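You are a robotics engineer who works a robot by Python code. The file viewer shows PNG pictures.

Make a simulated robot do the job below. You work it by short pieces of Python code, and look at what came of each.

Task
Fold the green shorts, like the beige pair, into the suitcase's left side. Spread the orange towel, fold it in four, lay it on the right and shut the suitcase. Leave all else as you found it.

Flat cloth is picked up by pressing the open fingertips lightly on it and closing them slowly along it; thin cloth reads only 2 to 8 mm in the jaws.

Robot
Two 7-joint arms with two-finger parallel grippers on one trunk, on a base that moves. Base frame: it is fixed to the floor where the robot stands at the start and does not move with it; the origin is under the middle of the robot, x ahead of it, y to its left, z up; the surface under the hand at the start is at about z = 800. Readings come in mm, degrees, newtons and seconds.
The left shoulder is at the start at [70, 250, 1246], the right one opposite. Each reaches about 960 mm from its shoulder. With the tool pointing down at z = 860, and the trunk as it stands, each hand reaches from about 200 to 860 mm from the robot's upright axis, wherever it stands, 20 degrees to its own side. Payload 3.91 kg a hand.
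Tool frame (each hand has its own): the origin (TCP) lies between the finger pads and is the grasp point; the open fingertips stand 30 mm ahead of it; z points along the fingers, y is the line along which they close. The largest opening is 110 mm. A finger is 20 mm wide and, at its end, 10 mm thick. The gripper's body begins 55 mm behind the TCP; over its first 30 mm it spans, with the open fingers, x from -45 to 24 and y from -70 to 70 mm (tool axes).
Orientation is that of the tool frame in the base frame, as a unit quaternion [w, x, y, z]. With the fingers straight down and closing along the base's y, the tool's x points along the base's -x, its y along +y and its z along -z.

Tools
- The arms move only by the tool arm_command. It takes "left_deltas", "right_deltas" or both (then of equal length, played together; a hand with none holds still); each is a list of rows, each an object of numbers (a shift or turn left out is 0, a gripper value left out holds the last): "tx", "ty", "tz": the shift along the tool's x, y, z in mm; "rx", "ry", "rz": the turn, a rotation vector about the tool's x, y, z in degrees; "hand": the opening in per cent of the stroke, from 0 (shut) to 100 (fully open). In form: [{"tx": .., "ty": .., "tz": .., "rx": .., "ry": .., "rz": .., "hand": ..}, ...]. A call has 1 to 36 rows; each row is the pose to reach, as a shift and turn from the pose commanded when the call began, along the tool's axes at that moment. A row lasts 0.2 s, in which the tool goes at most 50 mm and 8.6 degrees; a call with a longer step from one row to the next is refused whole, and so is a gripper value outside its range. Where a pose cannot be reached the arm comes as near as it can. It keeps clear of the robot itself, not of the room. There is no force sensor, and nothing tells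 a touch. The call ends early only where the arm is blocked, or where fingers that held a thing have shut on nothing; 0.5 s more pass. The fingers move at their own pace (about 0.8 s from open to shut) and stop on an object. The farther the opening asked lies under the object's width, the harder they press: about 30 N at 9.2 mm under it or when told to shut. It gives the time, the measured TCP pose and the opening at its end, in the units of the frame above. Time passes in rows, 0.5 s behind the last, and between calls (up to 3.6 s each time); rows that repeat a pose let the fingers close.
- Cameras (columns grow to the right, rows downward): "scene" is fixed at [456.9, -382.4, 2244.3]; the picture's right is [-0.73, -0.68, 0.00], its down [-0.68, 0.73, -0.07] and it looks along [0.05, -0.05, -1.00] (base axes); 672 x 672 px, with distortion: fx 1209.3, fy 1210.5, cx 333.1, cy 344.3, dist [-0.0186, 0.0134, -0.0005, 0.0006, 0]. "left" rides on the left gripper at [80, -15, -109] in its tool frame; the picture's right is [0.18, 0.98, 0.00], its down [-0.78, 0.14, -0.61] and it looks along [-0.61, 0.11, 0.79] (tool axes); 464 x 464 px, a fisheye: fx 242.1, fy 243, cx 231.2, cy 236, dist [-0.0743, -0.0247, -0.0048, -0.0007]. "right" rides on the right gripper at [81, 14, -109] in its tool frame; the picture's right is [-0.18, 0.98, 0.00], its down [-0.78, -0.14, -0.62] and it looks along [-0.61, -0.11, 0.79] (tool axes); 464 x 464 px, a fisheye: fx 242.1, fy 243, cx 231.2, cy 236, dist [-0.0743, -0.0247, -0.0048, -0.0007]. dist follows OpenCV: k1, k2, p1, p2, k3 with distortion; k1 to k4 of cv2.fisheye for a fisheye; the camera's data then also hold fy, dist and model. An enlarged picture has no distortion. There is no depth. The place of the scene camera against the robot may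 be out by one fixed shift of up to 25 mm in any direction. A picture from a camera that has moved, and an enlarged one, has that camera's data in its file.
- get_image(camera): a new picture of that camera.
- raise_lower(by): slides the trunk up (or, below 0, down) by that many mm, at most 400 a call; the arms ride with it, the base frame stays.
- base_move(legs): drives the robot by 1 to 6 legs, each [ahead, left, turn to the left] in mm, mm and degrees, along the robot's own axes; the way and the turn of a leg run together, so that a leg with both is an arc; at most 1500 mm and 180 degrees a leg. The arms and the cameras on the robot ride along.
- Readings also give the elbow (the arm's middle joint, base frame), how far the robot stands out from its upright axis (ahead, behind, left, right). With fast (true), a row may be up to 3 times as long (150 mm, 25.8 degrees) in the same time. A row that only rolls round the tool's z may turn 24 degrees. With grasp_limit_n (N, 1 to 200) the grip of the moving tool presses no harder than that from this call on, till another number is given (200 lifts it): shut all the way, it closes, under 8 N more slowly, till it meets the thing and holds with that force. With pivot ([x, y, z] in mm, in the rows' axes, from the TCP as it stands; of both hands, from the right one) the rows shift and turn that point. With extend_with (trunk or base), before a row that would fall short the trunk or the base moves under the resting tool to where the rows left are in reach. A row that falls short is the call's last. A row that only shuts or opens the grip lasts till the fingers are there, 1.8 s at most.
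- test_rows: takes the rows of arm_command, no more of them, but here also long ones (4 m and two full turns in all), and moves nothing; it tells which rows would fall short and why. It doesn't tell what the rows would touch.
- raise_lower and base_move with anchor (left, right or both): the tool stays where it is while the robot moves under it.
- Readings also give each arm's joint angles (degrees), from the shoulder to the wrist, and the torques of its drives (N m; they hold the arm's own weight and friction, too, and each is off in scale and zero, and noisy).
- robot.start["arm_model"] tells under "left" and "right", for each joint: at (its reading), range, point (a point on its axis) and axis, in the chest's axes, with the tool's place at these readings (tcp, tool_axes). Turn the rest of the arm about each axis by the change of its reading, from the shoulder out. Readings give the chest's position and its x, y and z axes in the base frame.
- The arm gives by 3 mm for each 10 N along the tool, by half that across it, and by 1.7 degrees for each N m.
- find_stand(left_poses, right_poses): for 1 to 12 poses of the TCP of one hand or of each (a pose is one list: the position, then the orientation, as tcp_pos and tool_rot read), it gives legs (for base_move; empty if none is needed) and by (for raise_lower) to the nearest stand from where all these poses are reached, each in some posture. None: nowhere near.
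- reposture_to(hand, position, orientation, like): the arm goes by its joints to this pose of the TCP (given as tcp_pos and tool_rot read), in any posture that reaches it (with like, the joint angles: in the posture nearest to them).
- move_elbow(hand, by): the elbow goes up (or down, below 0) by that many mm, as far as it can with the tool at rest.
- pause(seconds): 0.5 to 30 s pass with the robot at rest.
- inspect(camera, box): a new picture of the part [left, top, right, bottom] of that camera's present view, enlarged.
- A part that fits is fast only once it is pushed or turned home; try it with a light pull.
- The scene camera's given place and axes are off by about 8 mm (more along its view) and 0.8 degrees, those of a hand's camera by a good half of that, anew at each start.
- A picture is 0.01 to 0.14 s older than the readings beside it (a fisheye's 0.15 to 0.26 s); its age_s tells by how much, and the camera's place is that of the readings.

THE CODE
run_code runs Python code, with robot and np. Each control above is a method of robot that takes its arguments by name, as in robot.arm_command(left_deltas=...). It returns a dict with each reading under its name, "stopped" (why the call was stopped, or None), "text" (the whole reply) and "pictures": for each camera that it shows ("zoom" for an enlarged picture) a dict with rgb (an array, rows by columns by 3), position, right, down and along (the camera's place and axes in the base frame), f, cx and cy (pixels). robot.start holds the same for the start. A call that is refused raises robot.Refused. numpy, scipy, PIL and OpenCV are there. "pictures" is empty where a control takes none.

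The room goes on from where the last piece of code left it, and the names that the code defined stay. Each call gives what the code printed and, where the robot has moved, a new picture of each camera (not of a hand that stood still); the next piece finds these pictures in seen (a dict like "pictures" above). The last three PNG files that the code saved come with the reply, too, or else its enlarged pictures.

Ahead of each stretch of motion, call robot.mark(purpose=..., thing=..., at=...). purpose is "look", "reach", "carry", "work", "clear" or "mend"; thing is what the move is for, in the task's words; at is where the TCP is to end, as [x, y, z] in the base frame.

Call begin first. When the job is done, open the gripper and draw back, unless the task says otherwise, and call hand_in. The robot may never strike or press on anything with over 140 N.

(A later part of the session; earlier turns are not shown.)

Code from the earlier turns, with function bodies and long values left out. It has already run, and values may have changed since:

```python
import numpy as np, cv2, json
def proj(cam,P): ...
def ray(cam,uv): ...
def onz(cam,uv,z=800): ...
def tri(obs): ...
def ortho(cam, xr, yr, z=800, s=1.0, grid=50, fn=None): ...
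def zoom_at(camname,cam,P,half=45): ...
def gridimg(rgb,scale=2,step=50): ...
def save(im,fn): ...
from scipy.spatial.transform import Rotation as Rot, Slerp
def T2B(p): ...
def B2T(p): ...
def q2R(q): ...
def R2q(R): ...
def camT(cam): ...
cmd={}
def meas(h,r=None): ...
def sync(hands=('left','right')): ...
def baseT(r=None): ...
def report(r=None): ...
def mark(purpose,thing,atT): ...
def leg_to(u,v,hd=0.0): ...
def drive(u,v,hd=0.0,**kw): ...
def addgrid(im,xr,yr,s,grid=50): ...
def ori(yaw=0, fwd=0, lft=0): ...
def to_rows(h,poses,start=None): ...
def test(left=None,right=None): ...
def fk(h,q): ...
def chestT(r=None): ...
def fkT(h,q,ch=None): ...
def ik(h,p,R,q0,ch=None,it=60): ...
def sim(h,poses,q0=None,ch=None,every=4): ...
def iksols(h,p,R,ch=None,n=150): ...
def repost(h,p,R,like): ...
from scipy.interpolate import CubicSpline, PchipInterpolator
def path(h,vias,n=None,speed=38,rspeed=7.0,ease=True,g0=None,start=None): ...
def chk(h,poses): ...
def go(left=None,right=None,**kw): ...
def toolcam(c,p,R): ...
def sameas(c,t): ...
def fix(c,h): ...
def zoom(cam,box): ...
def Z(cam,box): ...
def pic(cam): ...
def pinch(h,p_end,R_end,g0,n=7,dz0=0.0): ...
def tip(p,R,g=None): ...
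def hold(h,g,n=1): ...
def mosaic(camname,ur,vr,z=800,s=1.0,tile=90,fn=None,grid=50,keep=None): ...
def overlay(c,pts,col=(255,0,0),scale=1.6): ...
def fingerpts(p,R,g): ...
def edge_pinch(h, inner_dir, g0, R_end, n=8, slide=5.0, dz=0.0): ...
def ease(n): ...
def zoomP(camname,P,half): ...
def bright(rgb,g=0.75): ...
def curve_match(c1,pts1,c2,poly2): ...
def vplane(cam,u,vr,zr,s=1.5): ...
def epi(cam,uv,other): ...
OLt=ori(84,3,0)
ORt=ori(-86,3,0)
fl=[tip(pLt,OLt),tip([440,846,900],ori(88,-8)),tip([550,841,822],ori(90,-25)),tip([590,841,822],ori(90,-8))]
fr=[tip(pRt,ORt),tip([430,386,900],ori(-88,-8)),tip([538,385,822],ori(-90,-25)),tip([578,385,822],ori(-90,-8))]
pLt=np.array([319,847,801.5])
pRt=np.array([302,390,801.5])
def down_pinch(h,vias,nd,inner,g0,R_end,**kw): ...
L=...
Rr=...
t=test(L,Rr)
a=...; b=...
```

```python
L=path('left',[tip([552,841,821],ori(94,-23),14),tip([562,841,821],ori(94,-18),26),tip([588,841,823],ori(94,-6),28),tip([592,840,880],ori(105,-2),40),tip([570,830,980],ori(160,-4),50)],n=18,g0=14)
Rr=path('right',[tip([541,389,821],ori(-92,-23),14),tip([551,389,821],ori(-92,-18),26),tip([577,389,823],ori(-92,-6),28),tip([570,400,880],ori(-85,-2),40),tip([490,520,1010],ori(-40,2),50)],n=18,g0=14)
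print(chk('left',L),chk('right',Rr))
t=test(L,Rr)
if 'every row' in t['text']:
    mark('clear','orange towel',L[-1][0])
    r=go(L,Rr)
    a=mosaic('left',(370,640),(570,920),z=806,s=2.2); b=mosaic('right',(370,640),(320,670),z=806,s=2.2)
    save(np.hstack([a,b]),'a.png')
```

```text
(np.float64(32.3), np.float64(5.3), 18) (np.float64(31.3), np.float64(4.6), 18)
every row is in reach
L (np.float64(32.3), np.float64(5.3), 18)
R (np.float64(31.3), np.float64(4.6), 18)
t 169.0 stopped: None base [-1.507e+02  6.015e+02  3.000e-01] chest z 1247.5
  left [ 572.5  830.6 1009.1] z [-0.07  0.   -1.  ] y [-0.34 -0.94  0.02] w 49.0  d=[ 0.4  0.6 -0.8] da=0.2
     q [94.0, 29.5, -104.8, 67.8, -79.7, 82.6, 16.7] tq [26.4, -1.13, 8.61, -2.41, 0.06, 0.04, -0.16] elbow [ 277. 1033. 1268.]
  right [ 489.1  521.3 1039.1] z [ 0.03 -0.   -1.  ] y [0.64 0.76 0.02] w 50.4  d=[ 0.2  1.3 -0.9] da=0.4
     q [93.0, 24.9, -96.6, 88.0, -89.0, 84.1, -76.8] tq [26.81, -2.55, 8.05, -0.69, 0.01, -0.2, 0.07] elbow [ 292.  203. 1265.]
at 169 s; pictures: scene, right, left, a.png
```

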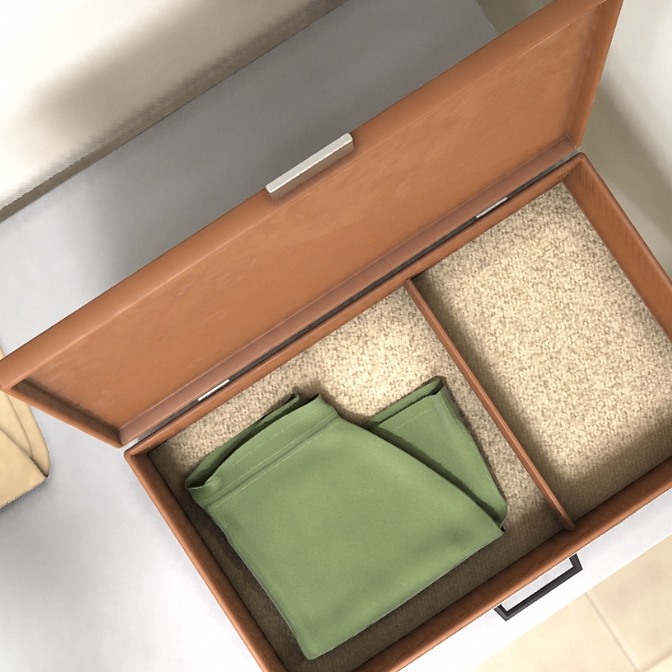

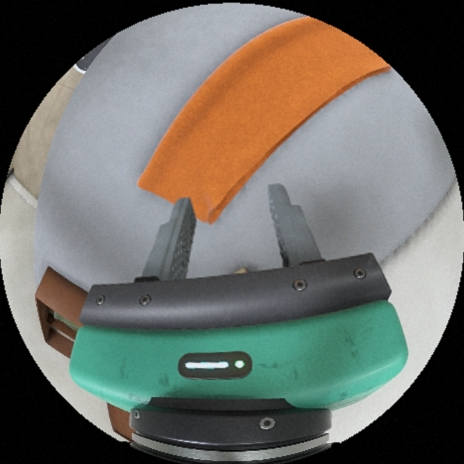

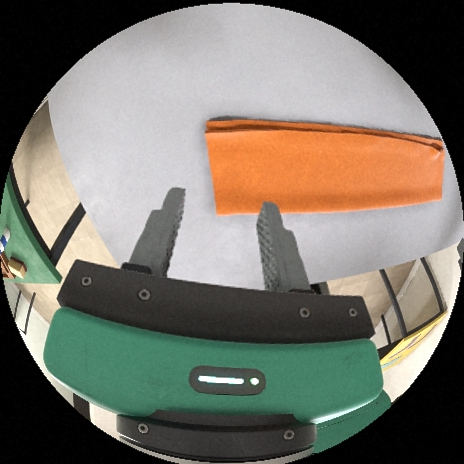

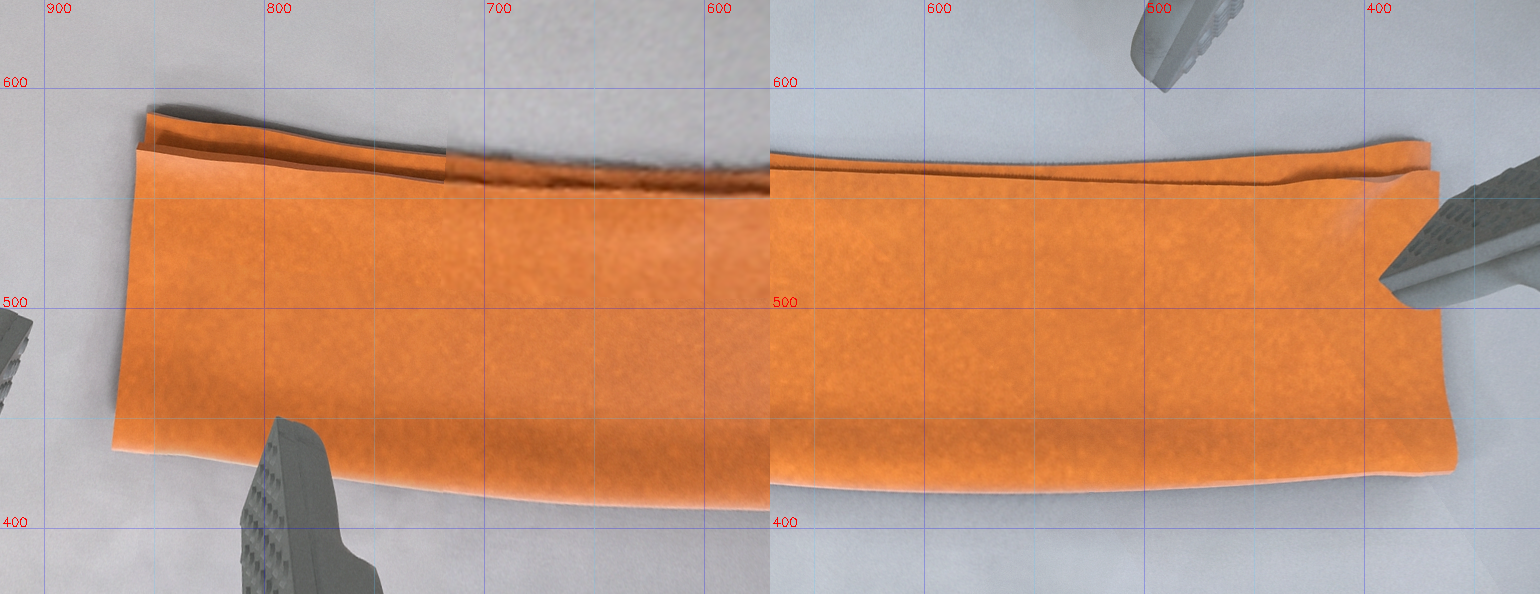

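```python
sync()
OL2=ori(176,-11,-5); OR2=ori(-4,11,-5)
pL2=np.array([557,843,803.5]); pR2=np.array([452,851,803.5])
L=path('left',[tip(pL2+[18,0,100],OL2,46),tip(pL2+[5,0,35],OL2,46)],n=14)
Rr=path('right',[tip(pR2+[-25,-60,130],ori(-12,9,-4),46),tip(pR2+[-5,0,35],OR2,46)],n=14)
print(chk('left',L),chk('right',Rr))
t=test(L+[tip(pL2,OL2),tip([552,740,920],ori(178,-11,0)),tip([550,620,980],ori(180,-11,8))],Rr+[tip(pR2,OR2),tip([446,745,920],ori(-2,11,0)),tip([444,620,980],ori(0,11,8))])
sim('right',Rr+[tip(pR2,OR2)],every=15)
```

```text
(np.float64(14.2), np.float64(2.5), 14) (np.float64(39.2), np.float64(3.3), 14)
right hand would fall short: row 14, 15 (row 14: the arm would meet the robot's body; short by 12.0 mm and 1.0 degrees; another posture of the arm reaches the last pose; with extend_with the robot looks for a place from which the rows are in reach)
right 13 [441. 854. 868.] [  70.  -23.  -93.   43. -119.   81. -105.] err 15.1 1.1 elbow [ 260.  531. 1122.]
right 14 [446. 854. 833.] [  65.  -23.  -90.   37. -125.   79. -109.] err 43.9 3.1 elbow [ 249.  531. 1096.]
at 169 s; pictures: scene
```

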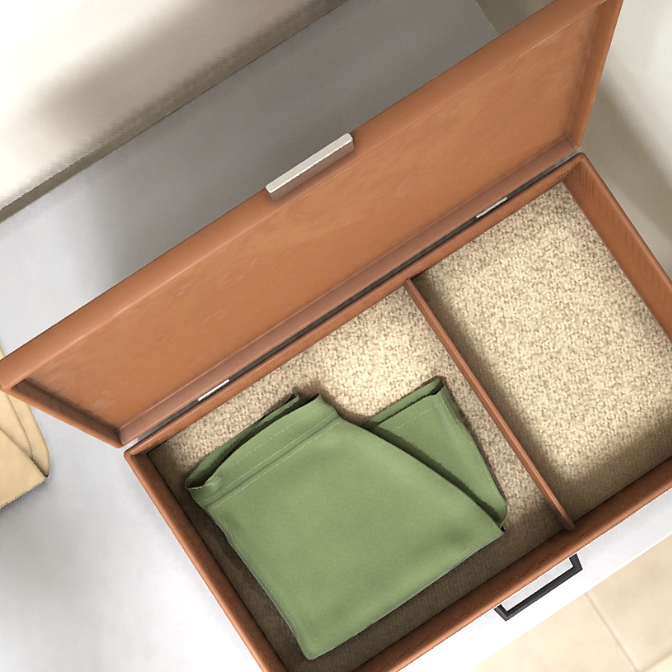

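```python
mark('reach','orange towel',[609,640,1039])
r=drive(-35,715,0)
L=path('left',[tip(pL2+[30,15,100],OL2,46),tip(pL2+[5,0,35],OL2,46)],n=13)
Rr=path('right',[tip(pR2+[-15,-70,130],ori(-12,9,-4),46),tip(pR2+[-5,0,35],OR2,46)],n=13)
print(chk('left',L),chk('right',Rr))
t=test(L+[tip(pL2,OL2),tip([552,740,920],ori(178,-11,0))],Rr+[tip(pR2,OR2),tip([446,745,920],ori(-2,11,0))])
if 'every row' in t['text']:
    mark('reach','orange towel',L[-1][0])
    r=go(L,Rr)
    a=Z('left',[150,110,310,270]); b=Z('right',[150,110,310,270])
    save(np.hstack([overlay(a,fingerpts(pL2,OL2,46),(0,0,255)),overlay(b,fingerpts(pR2,OR2,46),(0,0,255))]),'a.png')
```

```text
leg [116.0, 113.2, -0.3]
t 171.0 stopped: None base [-3.100e+01  7.144e+02  2.000e-01] chest z 1247.3
  left [ 689.5  940.7 1009.3] z [-0.07 -0.   -1.  ] y [-0.35 -0.94  0.03] w 49.0  d=[0. 0. 0.] da=0.0
     q [93.9, 29.5, -104.7, 67.7, -79.5, 82.6, 16.5] tq [27.17, -0.21, 8.55, -1.87, -0.04, -0.14, -0.04] elbow [ 395. 1145. 1267.]
  right [ 605.   631.7 1039.3] z [ 0.03 -0.   -1.  ] y [0.65 0.76 0.02] w 50.4  d=[0. 0. 0.] da=0.0
     q [93.0, 24.9, -96.6, 88.1, -89.0, 84.1, -76.7] tq [27.25, -2.53, 8.42, -0.1, -0.13, -0.29, 0.11] elbow [ 406.  314. 1265.]
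(np.float64(21.5), np.float64(2.4), 13) (np.float64(40.1), np.float64(3.9), 13)
every row is in reach
L (np.float64(21.5), np.float64(2.4), 13)
R (np.float64(40.1), np.float64(3.9), 13)
t 174.7 stopped: None base [-3.110e+01  7.144e+02  2.000e-01] chest z 1247.7
  left [567.5 845.6 867.1] z [-0.19 -0.09 -0.98] y [-0.06 -0.99  0.1 ] w 46.0  d=[-0.2  0.  -0.7] da=0.2
     q [83.0, 28.2, -108.4, 83.3, -81.6, 69.9, 48.4] tq [24.89, 0.2, 8.83, -0.43, 0.19, 0.0, -0.1] elbow [ 396. 1136. 1198.]
  right [442.  852.5 867.6] z [ 0.19 -0.09 -0.98] y [ 0.08  0.99 -0.07] w 47.4  d=[ 0.7 -1.1 -0.2] da=0.2
     q [81.2, -5.3, -110.2, 89.4, -110.0, 77.4, -75.2] tq [23.58, -4.39, 7.23, 0.86, -0.09, -0.22, 0.0] elbow [ 427.  520. 1181.]
at 175 s; pictures: scene, right, left, a.png
```

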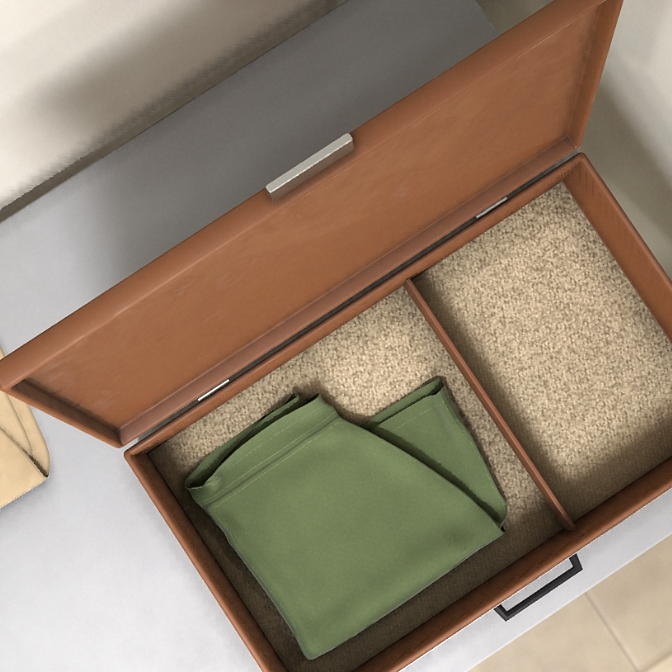

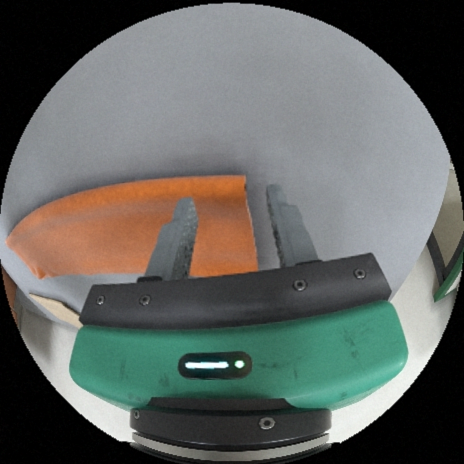

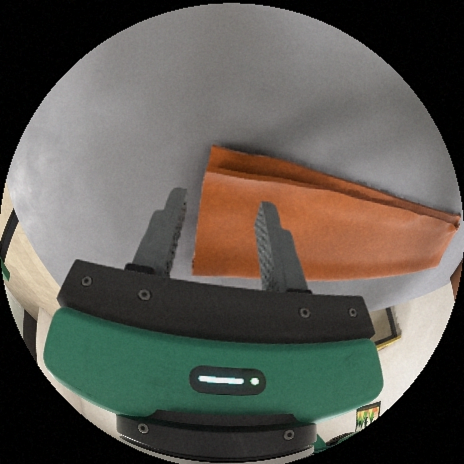

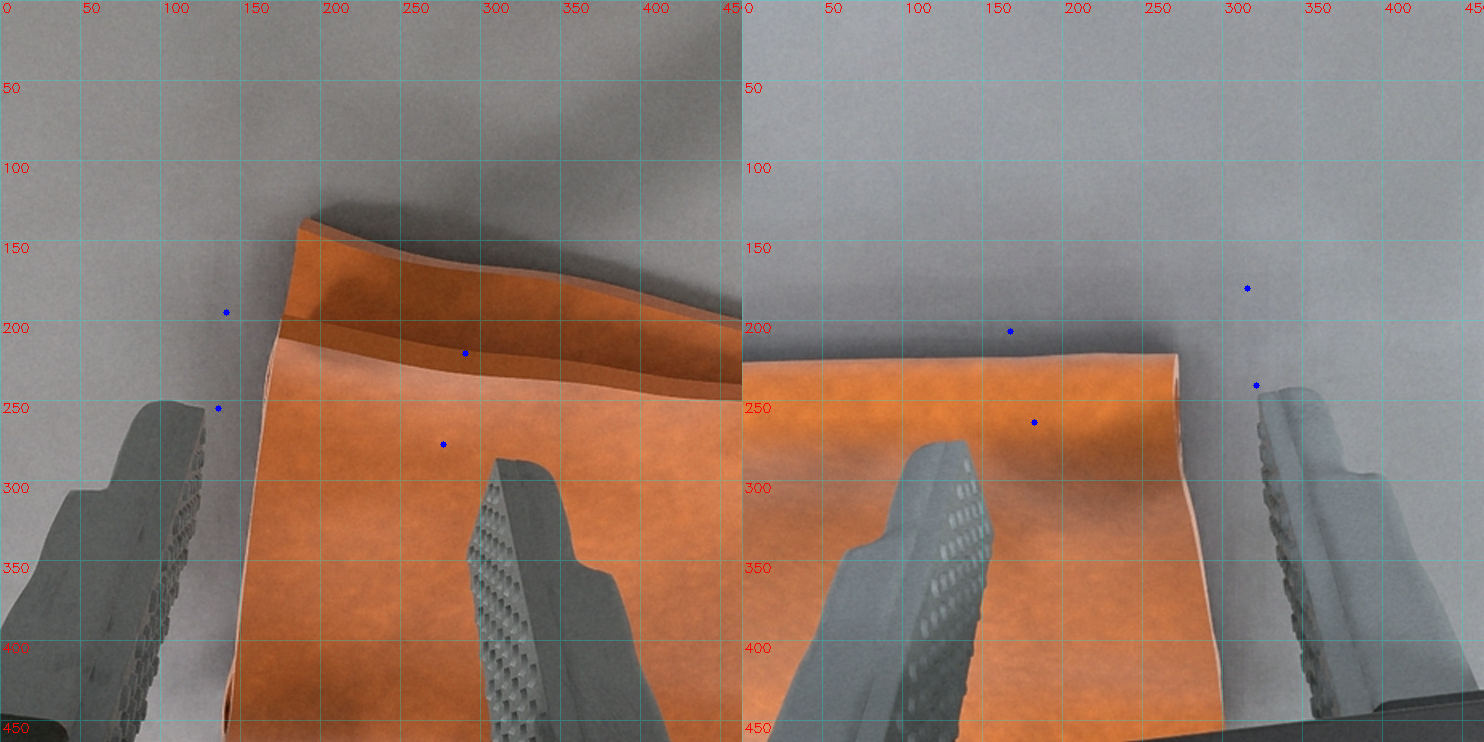

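```python
print('fold end',tri([(a,(142,463)),(b,(272,222))]))
for z in (804,808,815): print(z,'top corner',onz(a,(174,210),z).round(1),'bottom corner',onz(a,(187,142),z).round(1),'fold corner',onz(b,(272,221),z).round(1),'edge',onz(b,(285,360),z).round(1))
```

```text
fold end (array([444.5, 863. , 815.9]), array([2., 2.]))
804 top corner [566.7 855.1 804. ] bottom corner [588.4 852.4 804. ] fold corner [452.5 859.4 804. ] edge [518.6 850.8 804. ]
808 top corner [569.4 855.2 808. ] bottom corner [590.5 852.5 808. ] fold corner [449.7 860.  808. ] edge [514.1 851.6 808. ]
815 top corner [574.1 855.4 815. ] bottom corner [594.2 852.8 815. ] fold corner [444.8 861.  815. ] edge [506.1 853.  815. ]
at 175 s; pictures: none, as the robot has not moved
```

```python
pL2=np.array([556,838.5,803.5]); pR2=np.array([459,842,803.5])
L=down_pinch('left',[tip(pL2,OL2,46)],5,[0,-1,0],46,ori(176,-11,-7),n=7,slide=5,dz=-0.5)
Rr=down_pinch('right',[tip(pR2,OR2,46)],5,[0,-1,0],46,ori(-4,11,-7),n=7,slide=5,dz=-0.5)
t=test(L,Rr)
if 'every row' in t['text']:
    mark('reach','orange towel',L[-1][0])
    r=go(L,Rr)
    a=Z('left',[150,120,310,280]); b=Z('right',[150,120,310,280])
    save(np.hstack([gridimg(a['rgb'],1.6),gridimg(b['rgb'],1.6)]),'a.png')
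```

```text
every row is in reach
L (np.float64(11.0), np.float64(0.3), 15)
R (np.float64(11.7), np.float64(0.3), 15)
t 177.9 stopped: None base [-3.110e+01  7.144e+02  2.000e-01] chest z 1247.7
  left [561.3 828.7 836.6] z [-0.19 -0.13 -0.97] y [-0.06 -0.99  0.14] w 9.0  d=[ 0.7 -0.   2.7] da=0.4
     q [79.5, 26.6, -108.0, 81.4, -82.5, 66.5, 48.0] tq [21.78, 0.15, 7.35, -0.39, 0.01, -0.22, -0.04] elbow [ 397. 1127. 1175.]
  right [452.5 832.8 836.7] z [ 0.19 -0.12 -0.97] y [ 0.08  0.99 -0.1 ] w 8.1  d=[0.6 0.6 3.3] da=0.3
     q [79.3, -4.3, -112.8, 87.2, -111.2, 75.9, -77.2] tq [18.84, -3.28, 2.89, 1.41, 0.39, 0.06, 0.12] elbow [ 425.  512. 1167.]
at 178 s; pictures: scene, right, left, a.png
```

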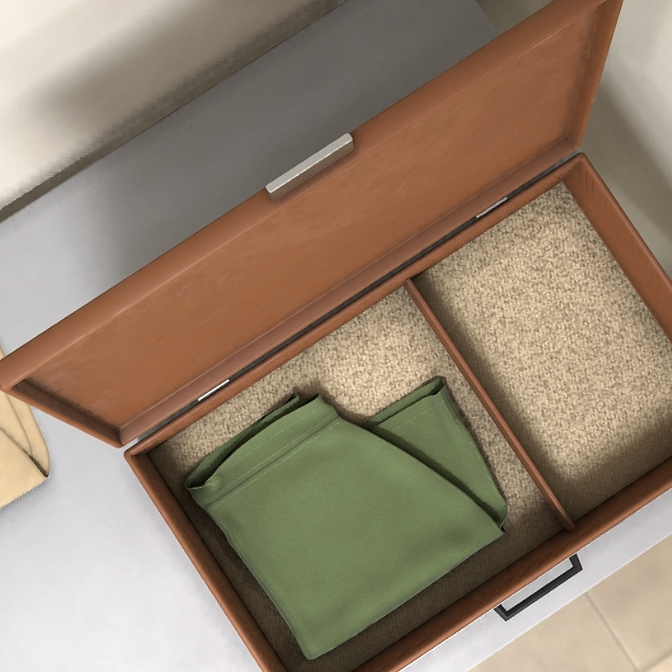

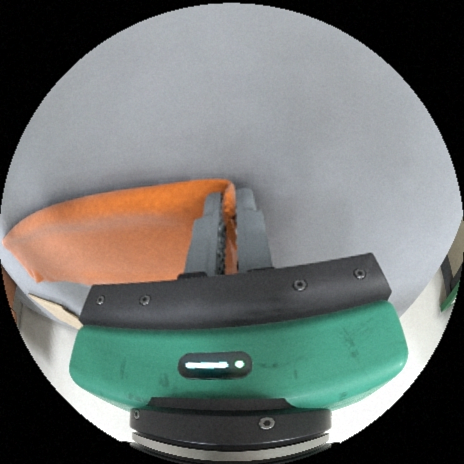

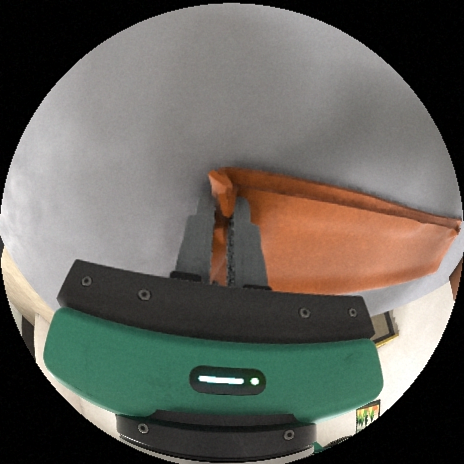

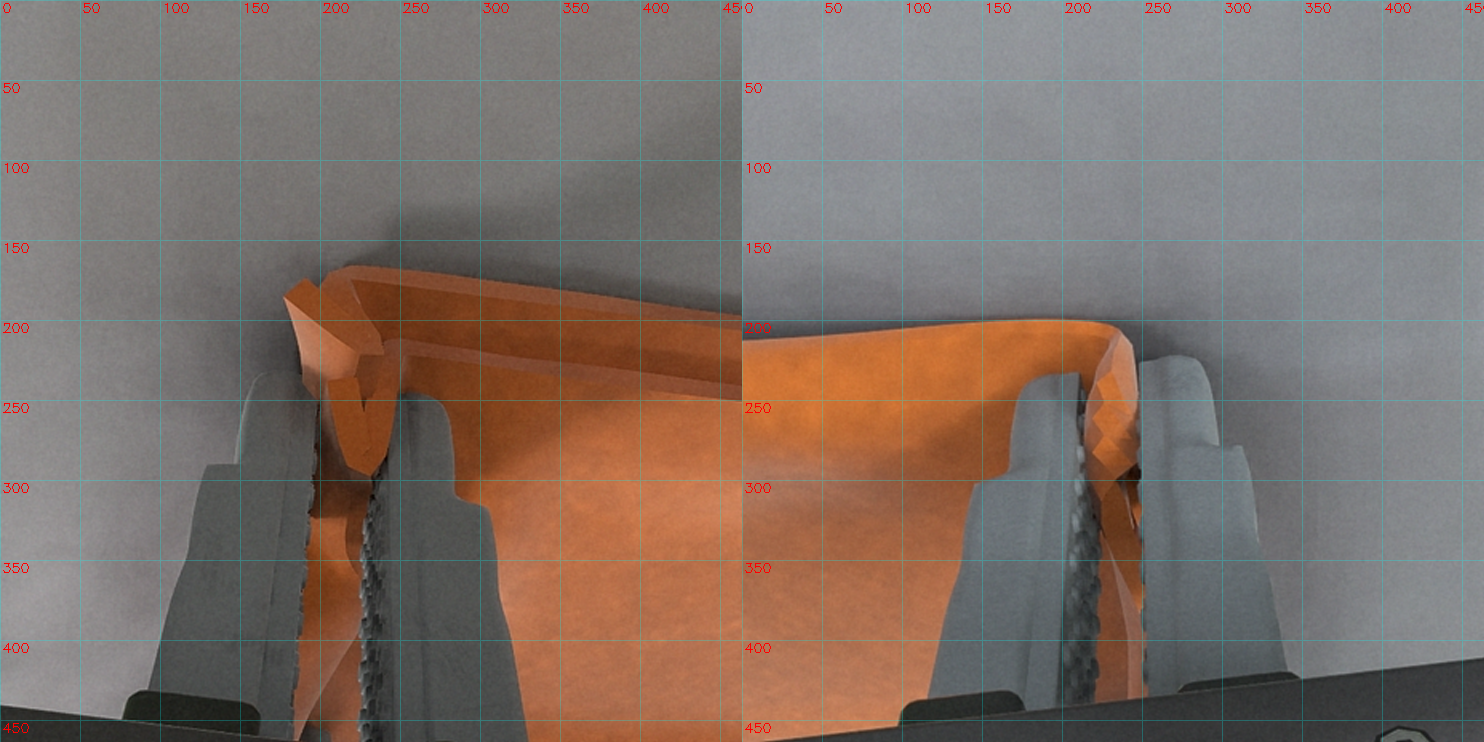

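```python
L=path('left',[tip([554,803,850],ori(177,-11,-6)),tip([549,735,935],ori(180,-11,0))],n=9)
Rr=path('right',[tip([456,806,850],ori(-3,11,-6)),tip([450,735,935],ori(0,11,0))],n=9)
t=test(L,Rr)
if 'every row' in t['text']:
    mark('work','orange towel',[555,490,965])
    r=go(L,Rr)
    print(r['left_gripper_width'],r['right_gripper_width'])
    if min(r['left_gripper_width'],r['right_gripper_width'])>3:
        u0,v0,h0=baseT(); r=drive(u0,v0-240,0)
        cl=pic('left');cr=pic('right')
        a=mosaic('left',(380,620),(320,660),z=806,s=2.2); b=mosaic('right',(380,620),(320,660),z=806,s=2.2)
        save(np.hstack([a,b]),'a.png')
```

```text
every row is in reach
L (np.float64(22.6), np.float64(1.4), 9)
R (np.float64(23.0), np.float64(1.3), 9)
t 180.6 stopped: None base [-3.110e+01  7.144e+02  2.000e-01] chest z 1248.8
  left [554.3 734.  964.7] z [-0.19  0.   -0.98] y [ 0. -1. -0.] w 7.8  d=[-0.4 -1.   0.3] da=0.2
     q [90.9, 15.9, -105.6, 83.3, -77.2, 79.2, 64.9] tq [25.75, -0.87, 9.02, -1.3, 0.01, 0.02, -0.04] elbow [ 427. 1056. 1250.]
  right [444.1 733.5 964. ] z [ 0.19 -0.   -0.98] y [-0.  1. -0.] w 7.1  d=[-0.1 -1.5 -0.4] da=0.3
     q [91.2, 15.3, -106.3, 112.1, -106.8, 76.6, -79.9] tq [22.73, -3.26, 7.35, 1.06, -0.18, -0.28, 0.09] elbow [ 426.  377. 1252.]
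7.8 7.1
leg [-0.4, -240.0, -0.2]
t 182.8 stopped: None base [-3.490e+01  4.811e+02 -3.000e-01] chest z 1248.8
  left [553.3 498.4 964.5] z [-0.19  0.   -0.98] y [ 0. -1. -0.] w 7.8  d=[0. 0. 0.] da=0.0
     q [90.9, 15.9, -105.6, 83.3, -77.2, 79.2, 64.9] tq [25.68, -0.26, 8.88, -1.68, 0.07, 0.14, -0.02] elbow [ 427.  821. 1250.]
  right [443.6 498.5 964. ] z [ 0.19 -0.   -0.98] y [-0.  1. -0.] w 7.1  d=[0. 0. 0.] da=0.0
     q [91.2, 15.2, -106.2, 112.0, -106.7, 76.6, -80.0] tq [23.2, -2.7, 7.12, 1.11, -0.17, -0.3, 0.04] elbow [ 426.  143. 1251.]
at 183 s; pictures: scene, right, left, a.png
```

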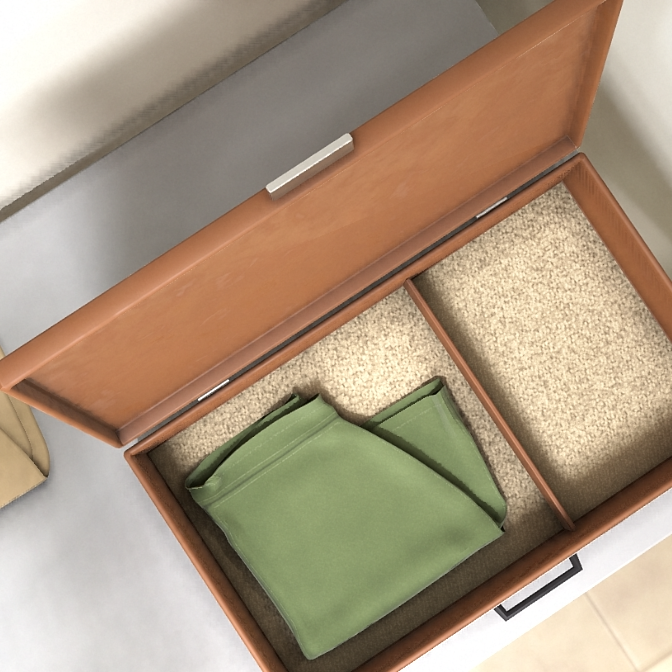

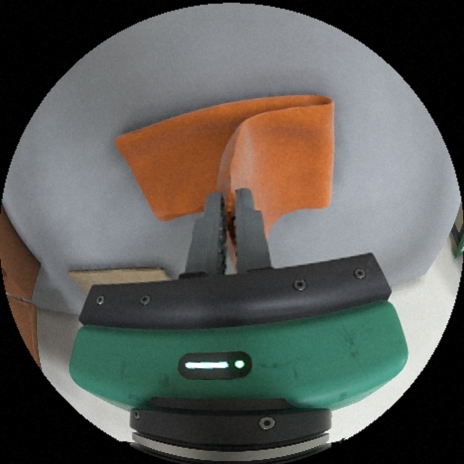

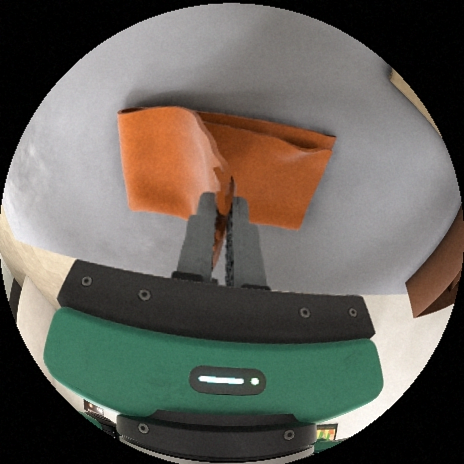

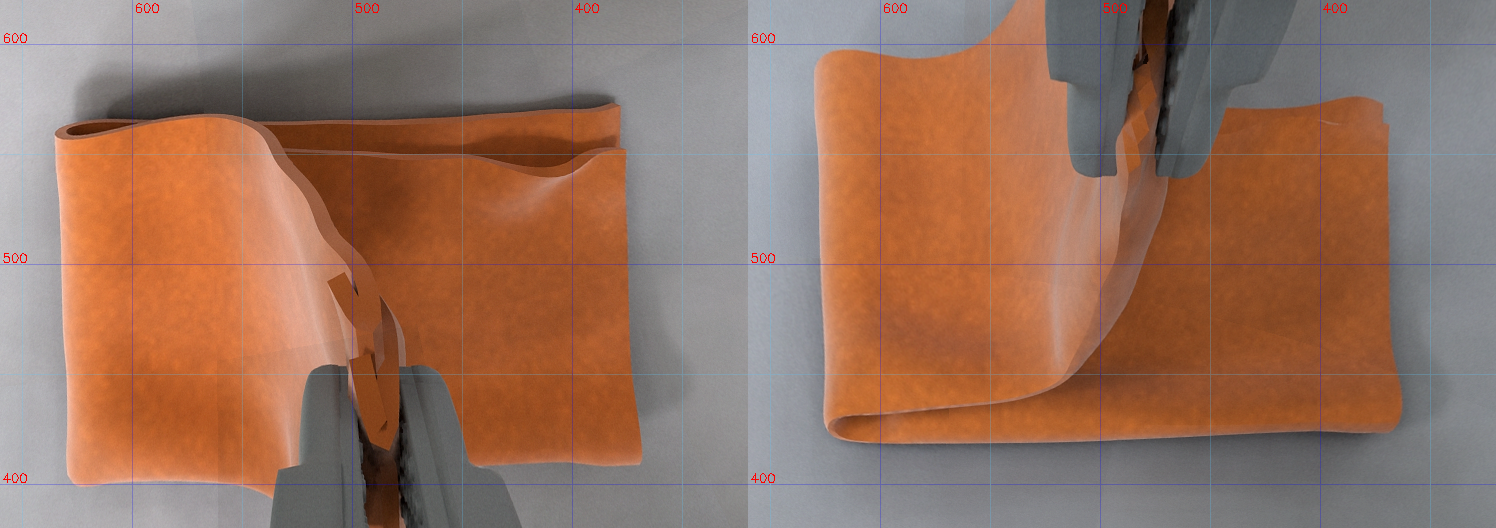

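```python
L2=path('left',[tip([544,450,893],ori(180,-11,15)),tip([541,409,830],ori(181,-11,27))],n=10)
R2=path('right',[tip([446,448,893],ori(0,11,15)),tip([443,405,830],ori(1,11,27))],n=10)
Lr=[tip([541,385,826],ori(181,-11,14)),tip([541,362,830],ori(181,-11,3))]; Rq=[tip([443,381,826],ori(1,11,14)),tip([443,358,830],ori(1,11,3))]
t=test(L2+Lr,R2+Rq)
if 'every row' in t['text']:
    mark('work','orange towel',L2[-1][0])
    r=go(L2,R2)
```

```text
every row is in reach
L (np.float64(20.1), np.float64(3.6), 10)
R (np.float64(20.4), np.float64(3.7), 10)
t 186.0 stopped: None base [-3.480e+01  4.812e+02 -3.000e-01] chest z 1248.9
  left [546.3 395.2 856.8] z [-0.18  0.45 -0.87] y [-0.03 -0.89 -0.45] w 7.6  d=[-0.2 -0.3  0.6] da=0.2
     q [80.6, -15.6, -118.0, 48.2, -81.7, 93.9, 65.3] tq [24.85, -2.27, 6.06, -2.37, -0.09, 0.47, -0.03] elbow [ 410.  605. 1178.]
  right [437.3 392.3 857. ] z [ 0.18  0.45 -0.87] y [-0.06  0.89  0.45] w 7.1  d=[-0.2  0.9  0.8] da=0.1
     q [74.9, 42.9, -109.9, 117.7, -125.5, 41.6, -93.7] tq [19.29, -1.22, 6.32, 3.1, -0.21, -0.59, 0.14] elbow [ 327.  -29. 1163.]
at 186 s; pictures: scene, right, left
```

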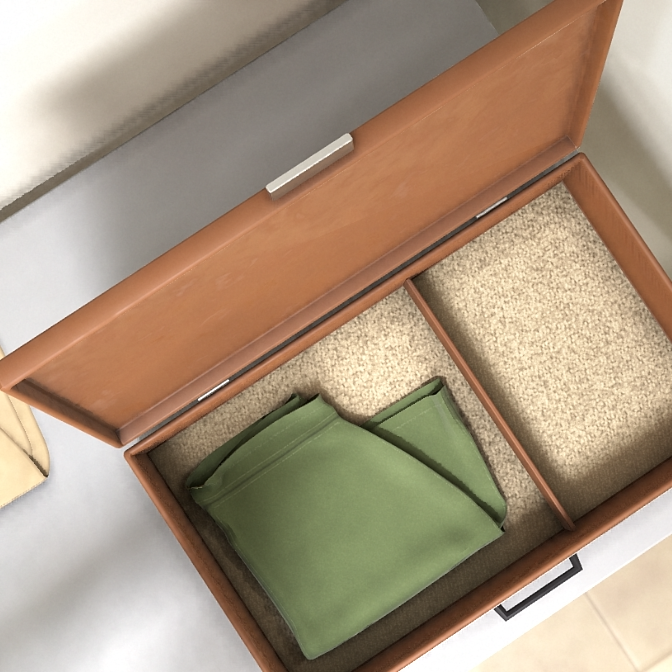

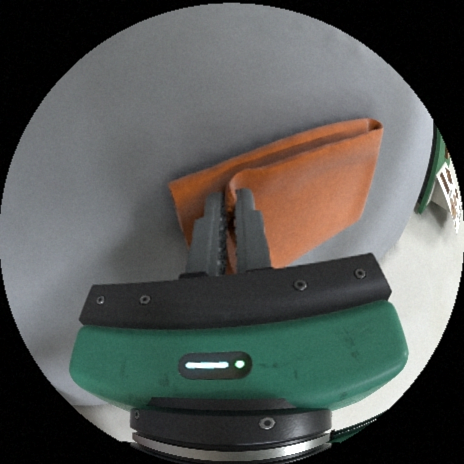

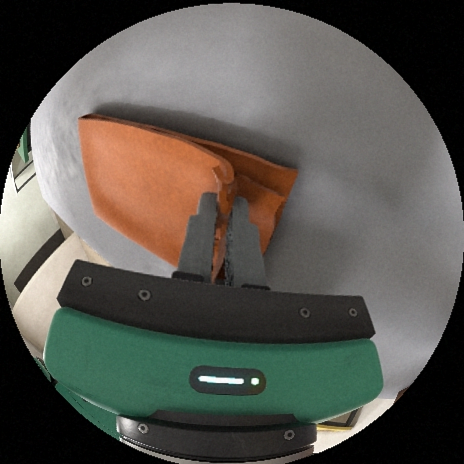

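```python
L=path('left',[tip([541,405,830],ori(181,-11,25),16),tip([541,388,829],ori(181,-11,16),28),tip([541,364,833],ori(181,-11,4),30),tip([560,400,915],ori(180,-11,0),44),tip([585,600,1020],ori(175,-8,0),60),tip([540,820,1060],ori(165,0,0),70)],n=23,g0=16)
Rr=path('right',[tip([443,401,832],ori(1,11,25),16),tip([443,384,836],ori(1,11,16),28),tip([443,360,842],ori(1,11,4),30),tip([440,385,915],ori(0,11,0),44),tip([440,460,965],ori(0,8,-3),56),tip([475,570,965],ori(0,0,-8),62)],n=23,g0=16)
# keep the two hands in step over the stroke
def timed(h,vias,ns,g0):
    out=[]; p0,R0_=cmd[h]; Ps=[p0]+[v[0] for v in vias]; Rs=[R0_]+[v[1] for v in vias]; gs=[g0]
    for v in vias: gs.append(gs[-1] if v[2] is None else v[2])
    s=np.r_[0,np.cumsum(ns)]; f=PchipInterpolator(s,np.array(Ps)); sl=Slerp(s,Rot.from_matrix(Rs))
    anyg=any(v[2] is not None for v in vias)
    return [(f(t),sl(t).as_matrix(),float(np.interp(t,s,gs)) if anyg else None) for t in range(1,s[-1]+1)]
ns=[1,2,2,3,6,7]
L=timed('left',[tip([541,405,830],ori(181,-11,25),16),tip([541,388,829],ori(181,-11,16),28),tip([541,364,833],ori(181,-11,4),30),tip([560,400,915],ori(180,-11,0),44),tip([585,600,1020],ori(175,-8,0),60),tip([540,820,1060],ori(165,0,0),70)],ns,16)
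Rr=timed('right',[tip([443,401,832],ori(1,11,25),16),tip([443,384,836],ori(1,11,16),28),tip([443,360,842],ori(1,11,4),30),tip([440,385,915],ori(0,11,0),44),tip([440,460,965],ori(0,8,-3),56),tip([475,570,965],ori(0,0,-8),62)],ns,16)
print(chk('left',L),chk('right',Rr))
t=test(L,Rr)
if 'every row' in t['text']:
    mark('clear','orange towel',Rr[-1][0])
    r=go(L,Rr)
    a=mosaic('left',(380,620),(320,660),z=815,s=2.2); b=mosaic('right',(380,620),(320,660),z=815,s=2.2)
    save(np.hstack([a,b]),'a.png')
```

```text
(np.float64(42.3), np.float64(6.0), 21) (np.float64(32.8), np.float64(6.0), 21)
every row is in reach
L (np.float64(42.3), np.float64(6.0), 21)
R (np.float64(32.8), np.float64(6.0), 21)
t 190.8 stopped: None base [-3.480e+01  4.812e+02 -3.000e-01] chest z 1248.7
  left [ 540.7  820.4 1089.3] z [ 0. -0. -1.] y [-0.26 -0.97  0.  ] w 69.7  d=[ 0.7  0.4 -0.7] da=0.3
     q [104.3, 58.9, -103.6, 103.8, -83.4, 86.6, 28.8] tq [17.99, -2.94, 9.15, -1.8, 0.01, 0.03, -0.11] elbow [ 255. 1062. 1299.]
  right [475.1 575.2 995.2] z [-0.   -0.14 -0.99] y [ 0.    0.99 -0.14] w 61.4  d=[0.1 1.  0.5] da=0.3
     q [91.2, 1.7, -100.7, 89.8, -89.1, 87.1, -92.2] tq [25.13, -3.64, 7.89, -0.08, -0.11, -0.24, 0.08] elbow [ 435.  238. 1254.]
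at 191 s; pictures: scene, right, left, a.png
```

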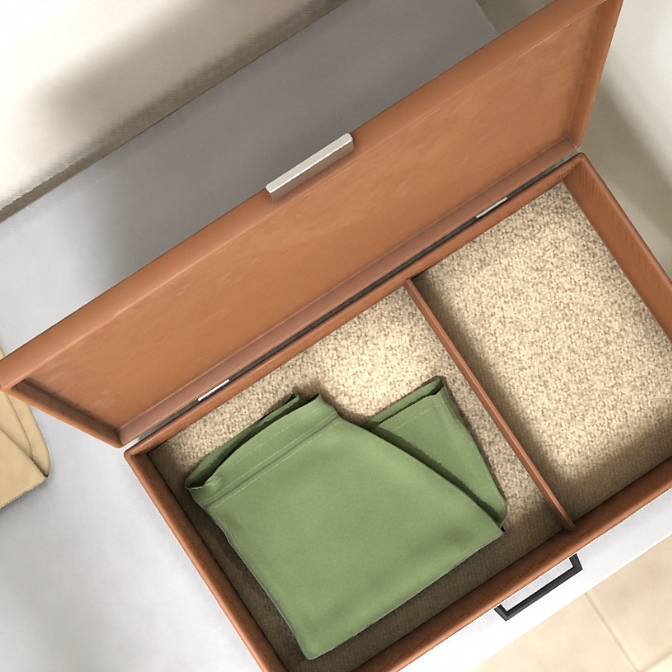

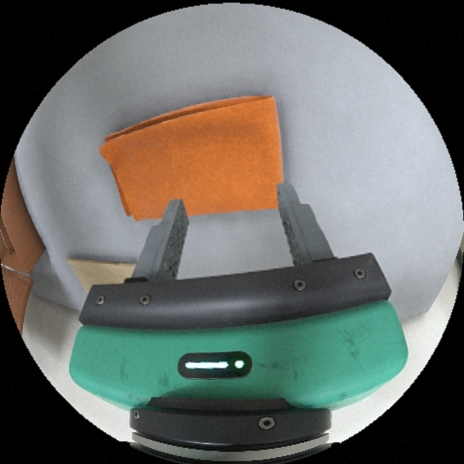

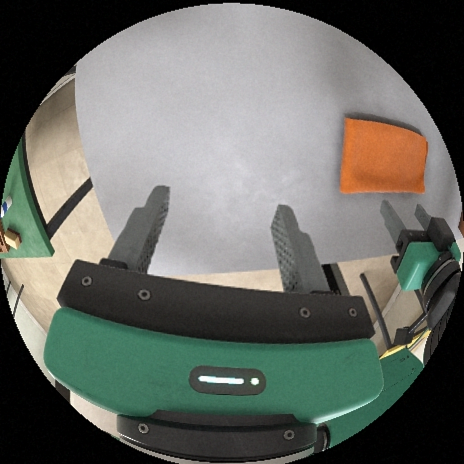

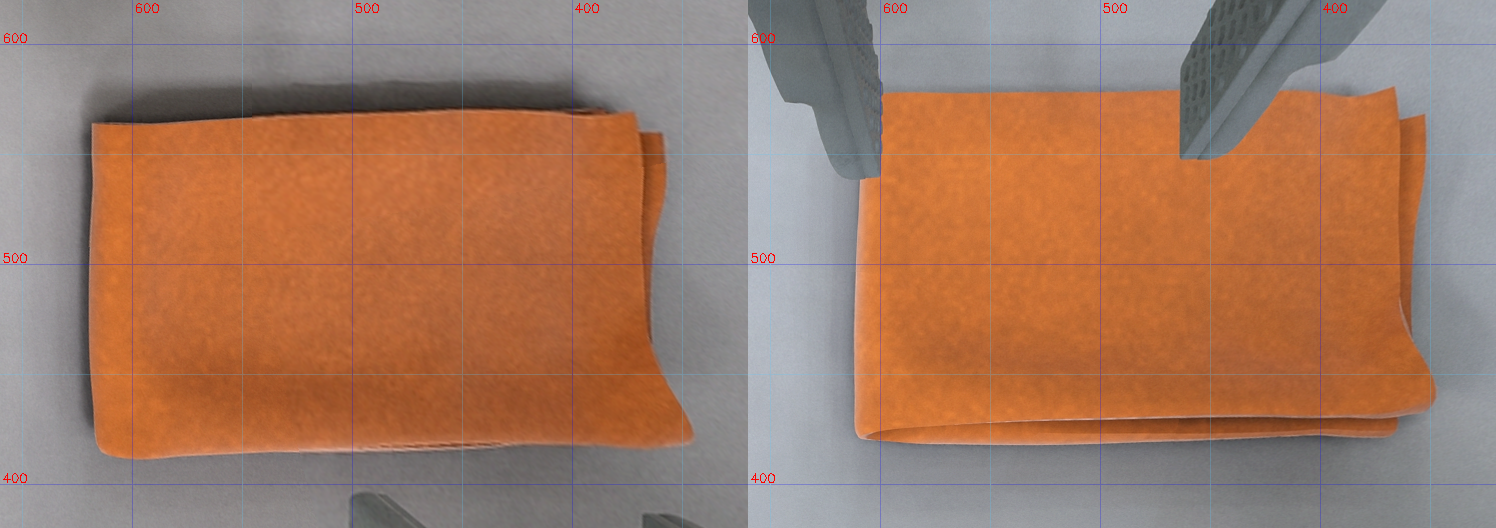

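```python
sync()
OR3=ori(0,0,-10); pR3=np.array([496,588,806.])
Rr=path('right',[tip(pR3+[0,4,40],OR3,62),tip(pR3,OR3,62)],n=8)
t=test(None,Rr)
if 'every row' in t['text']:
    mark('reach','orange towel',Rr[-1][0])
    r=go(None,Rr)
    b=Z('right',[150,120,310,280]); save(gridimg(b['rgb'],1.6),'a.png')
```

```text
every row is in reach
R (np.float64(26.6), np.float64(0.5), 8)
t 192.9 stopped: None base [-3.490e+01  4.813e+02 -3.000e-01] chest z 1248.6
  left [ 539.8  821.8 1089.4] z [ 0. -0. -1.] y [-0.26 -0.97  0.  ] w 69.7  d=[-0.9  1.4  0.1] da=0.2
     q [104.2, 58.9, -103.6, 103.7, -83.4, 86.6, 28.8] tq [18.17, -4.04, 9.35, -1.89, 0.05, -0.12, -0.12] elbow [ 255. 1062. 1299.]
  right [496.3 595.4 838.6] z [ 0.   -0.17 -0.98] y [-0.    0.98 -0.17] w 61.4  d=[0.3 2.1 3.1] da=0.3
     q [78.6, -5.8, -110.1, 72.8, -97.7, 78.6, -98.2] tq [21.52, -4.38, 3.92, 0.59, -0.08, -0.33, 0.13] elbow [ 422.  289. 1164.]
at 193 s; pictures: scene, right, a.png
```

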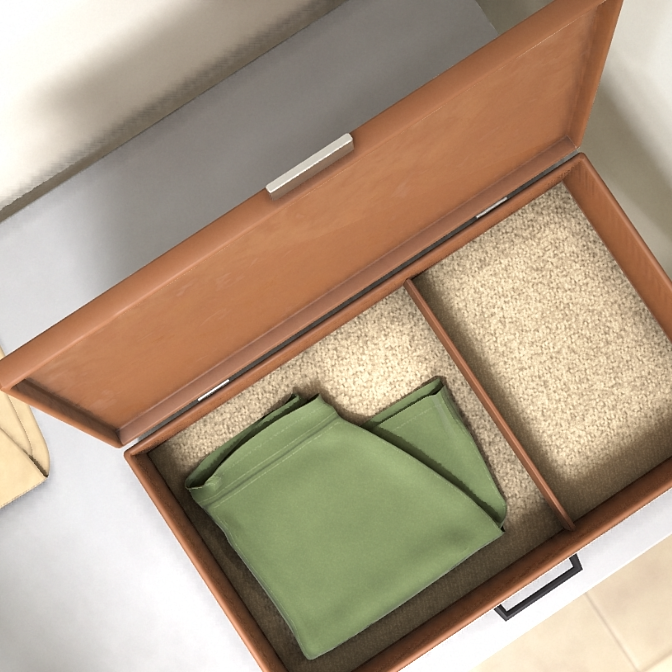

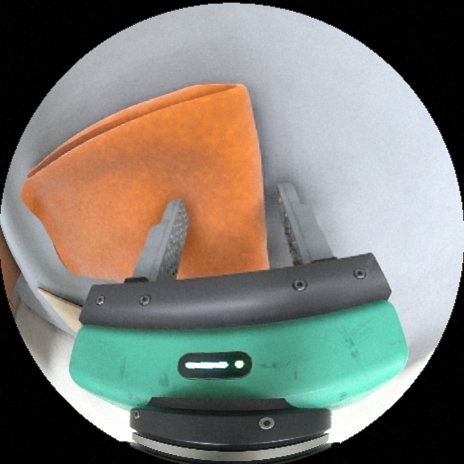

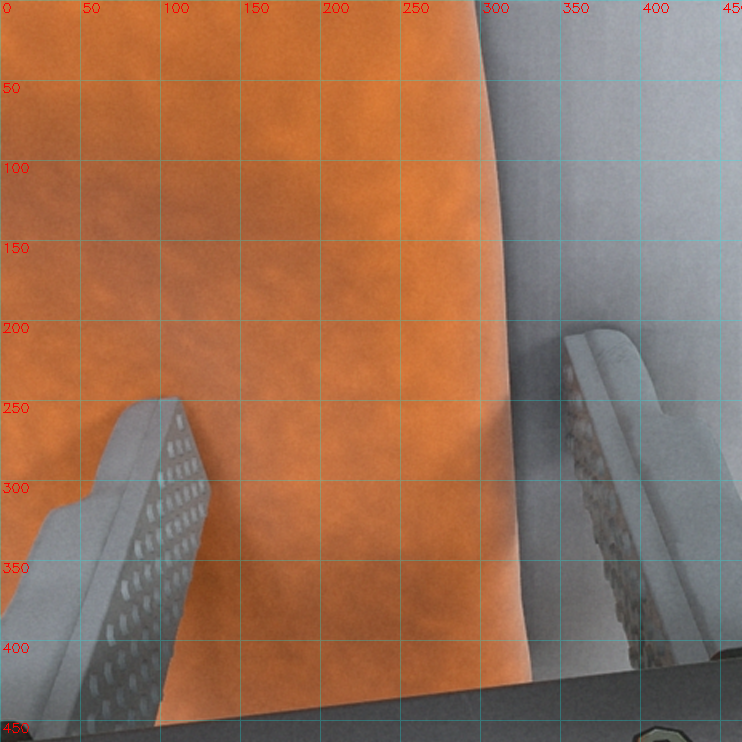

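```python
Rr=edge_pinch('right',[0,-1,0],62,ori(0,0,-13),n=9,slide=8,dz=-1.5)
mark('work','orange towel',Rr[-1][0])
r=go(None,Rr)
b=Z('right',[150,100,310,260]); c=Z('left',[330,100,440,210]); save(np.hstack([gridimg(b['rgb'],1.6),gridimg(c['rgb'],1.6)]),'a.png')
```

```text
R (np.float64(1.9), np.float64(0.3), 11)
t 195.2 stopped: None base [-3.490e+01  4.813e+02 -3.000e-01] chest z 1248.5
  left [ 539.4  822.7 1089.1] z [ 0. -0. -1.] y [-0.26 -0.97  0.  ] w 69.7  d=[-1.3  2.4 -0.2] da=0.1
     q [104.3, 59.0, -103.6, 103.8, -83.4, 86.6, 28.8] tq [18.57, -3.83, 9.37, -1.47, -0.01, -0.1, -0.08] elbow [ 254. 1063. 1299.]
  right [496.7 578.5 840.6] z [ 0.   -0.23 -0.97] y [ 0.    0.97 -0.23] w 13.6  d=[0.7 1.9 2.5] da=0.3
     q [79.4, -5.1, -111.1, 73.9, -97.3, 80.8, -97.6] tq [21.75, -2.92, 3.22, 0.35, -0.01, -0.05, 0.09] elbow [ 424.  284. 1169.]
at 195 s; pictures: scene, right, a.png
```

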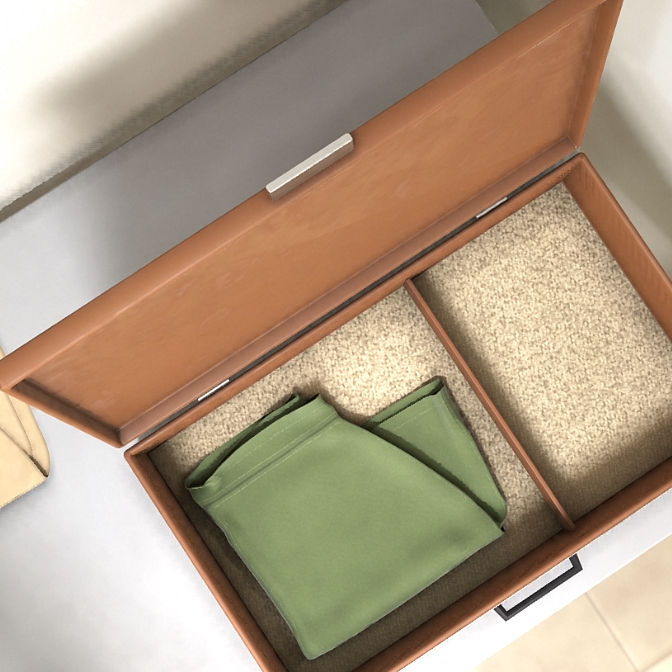

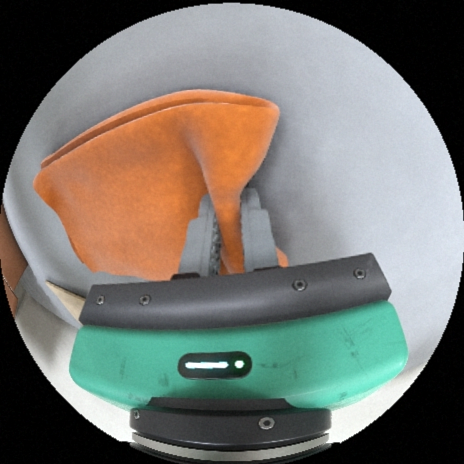

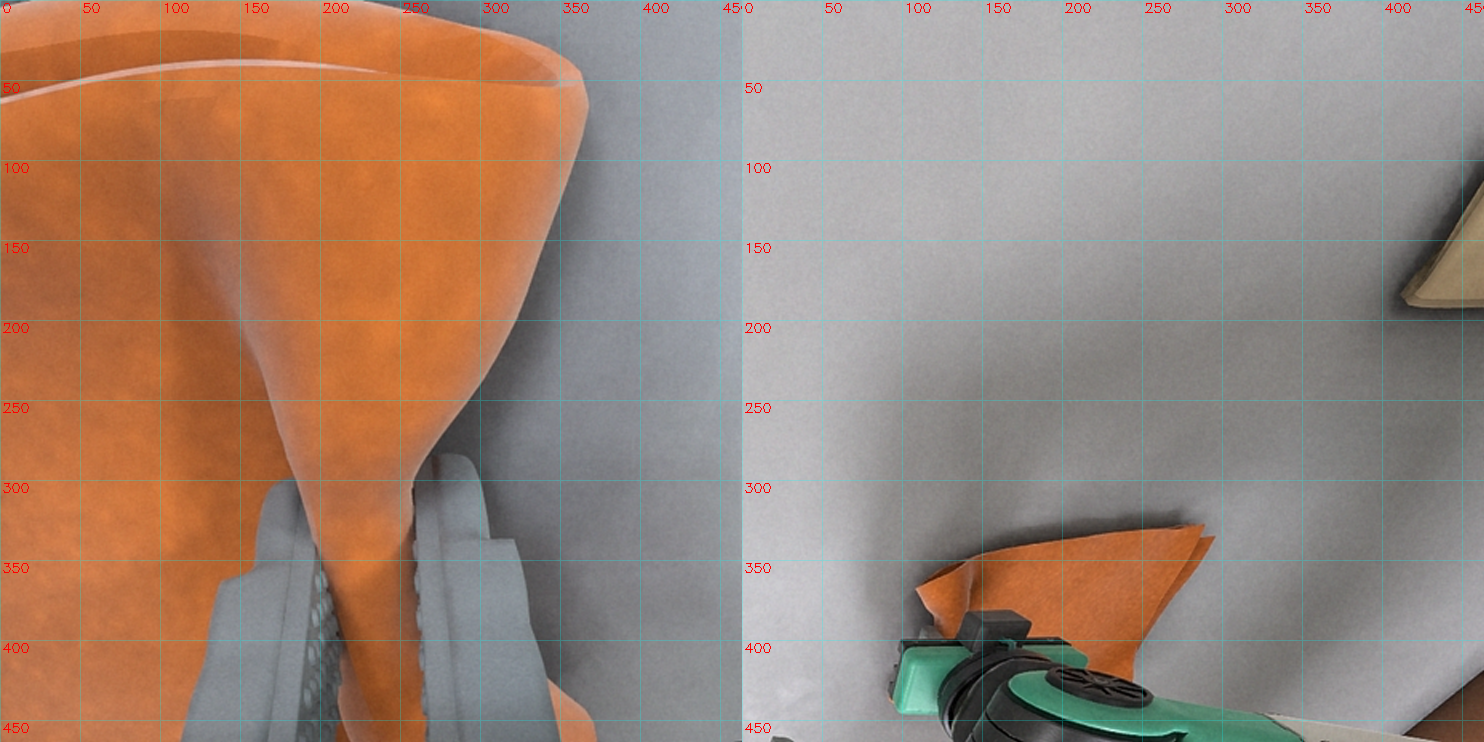

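```python
Rr=path('right',[tip([496,555,858],ori(0,0,-11)),tip([496,500,950],ori(0,0,-4)),tip([496,440,1040],ori(-5,0,0)),tip([498,320,1140],ori(-45,0,0)),tip([500,170,1185],ori(-90,0,0))],n=24)
print(chk('right',Rr))
t=test(None,Rr)
if 'every row' in t['text']:
    mark('carry','orange towel',Rr[-1][0])
    r=go(None,Rr)
    b=Z('right',[150,60,320,230]); save(gridimg(b['rgb'],1.6),'a.png')
```

```text
(np.float64(34.6), np.float64(6.1), 24)
every row is in reach
R (np.float64(34.6), np.float64(6.1), 24)
t 200.4 stopped: None base [-3.490e+01  4.813e+02 -3.000e-01] chest z 1248.6
  left [ 539.7  821.3 1089.4] z [ 0. -0. -1.] y [-0.26 -0.97  0.  ] w 69.7  d=[-0.9  0.9  0.1] da=0.1
     q [104.2, 59.1, -103.6, 103.7, -83.4, 86.5, 28.6] tq [18.57, -3.46, 9.29, -1.51, -0.03, -0.05, -0.03] elbow [ 254. 1063. 1299.]
  right [ 498.9  171.3 1216.7] z [ 0. -0. -1.] y [1. 0. 0.] w 12.2  d=[-1.1  1.3  1.7] da=0.3
     q [114.2, 57.4, -96.3, 107.4, -73.7, 99.5, -39.8] tq [19.75, -8.33, 7.66, -2.28, -0.15, -0.19, 0.28] elbow [ 246.  -96. 1342.]
at 201 s; pictures: scene, right, a.png
```

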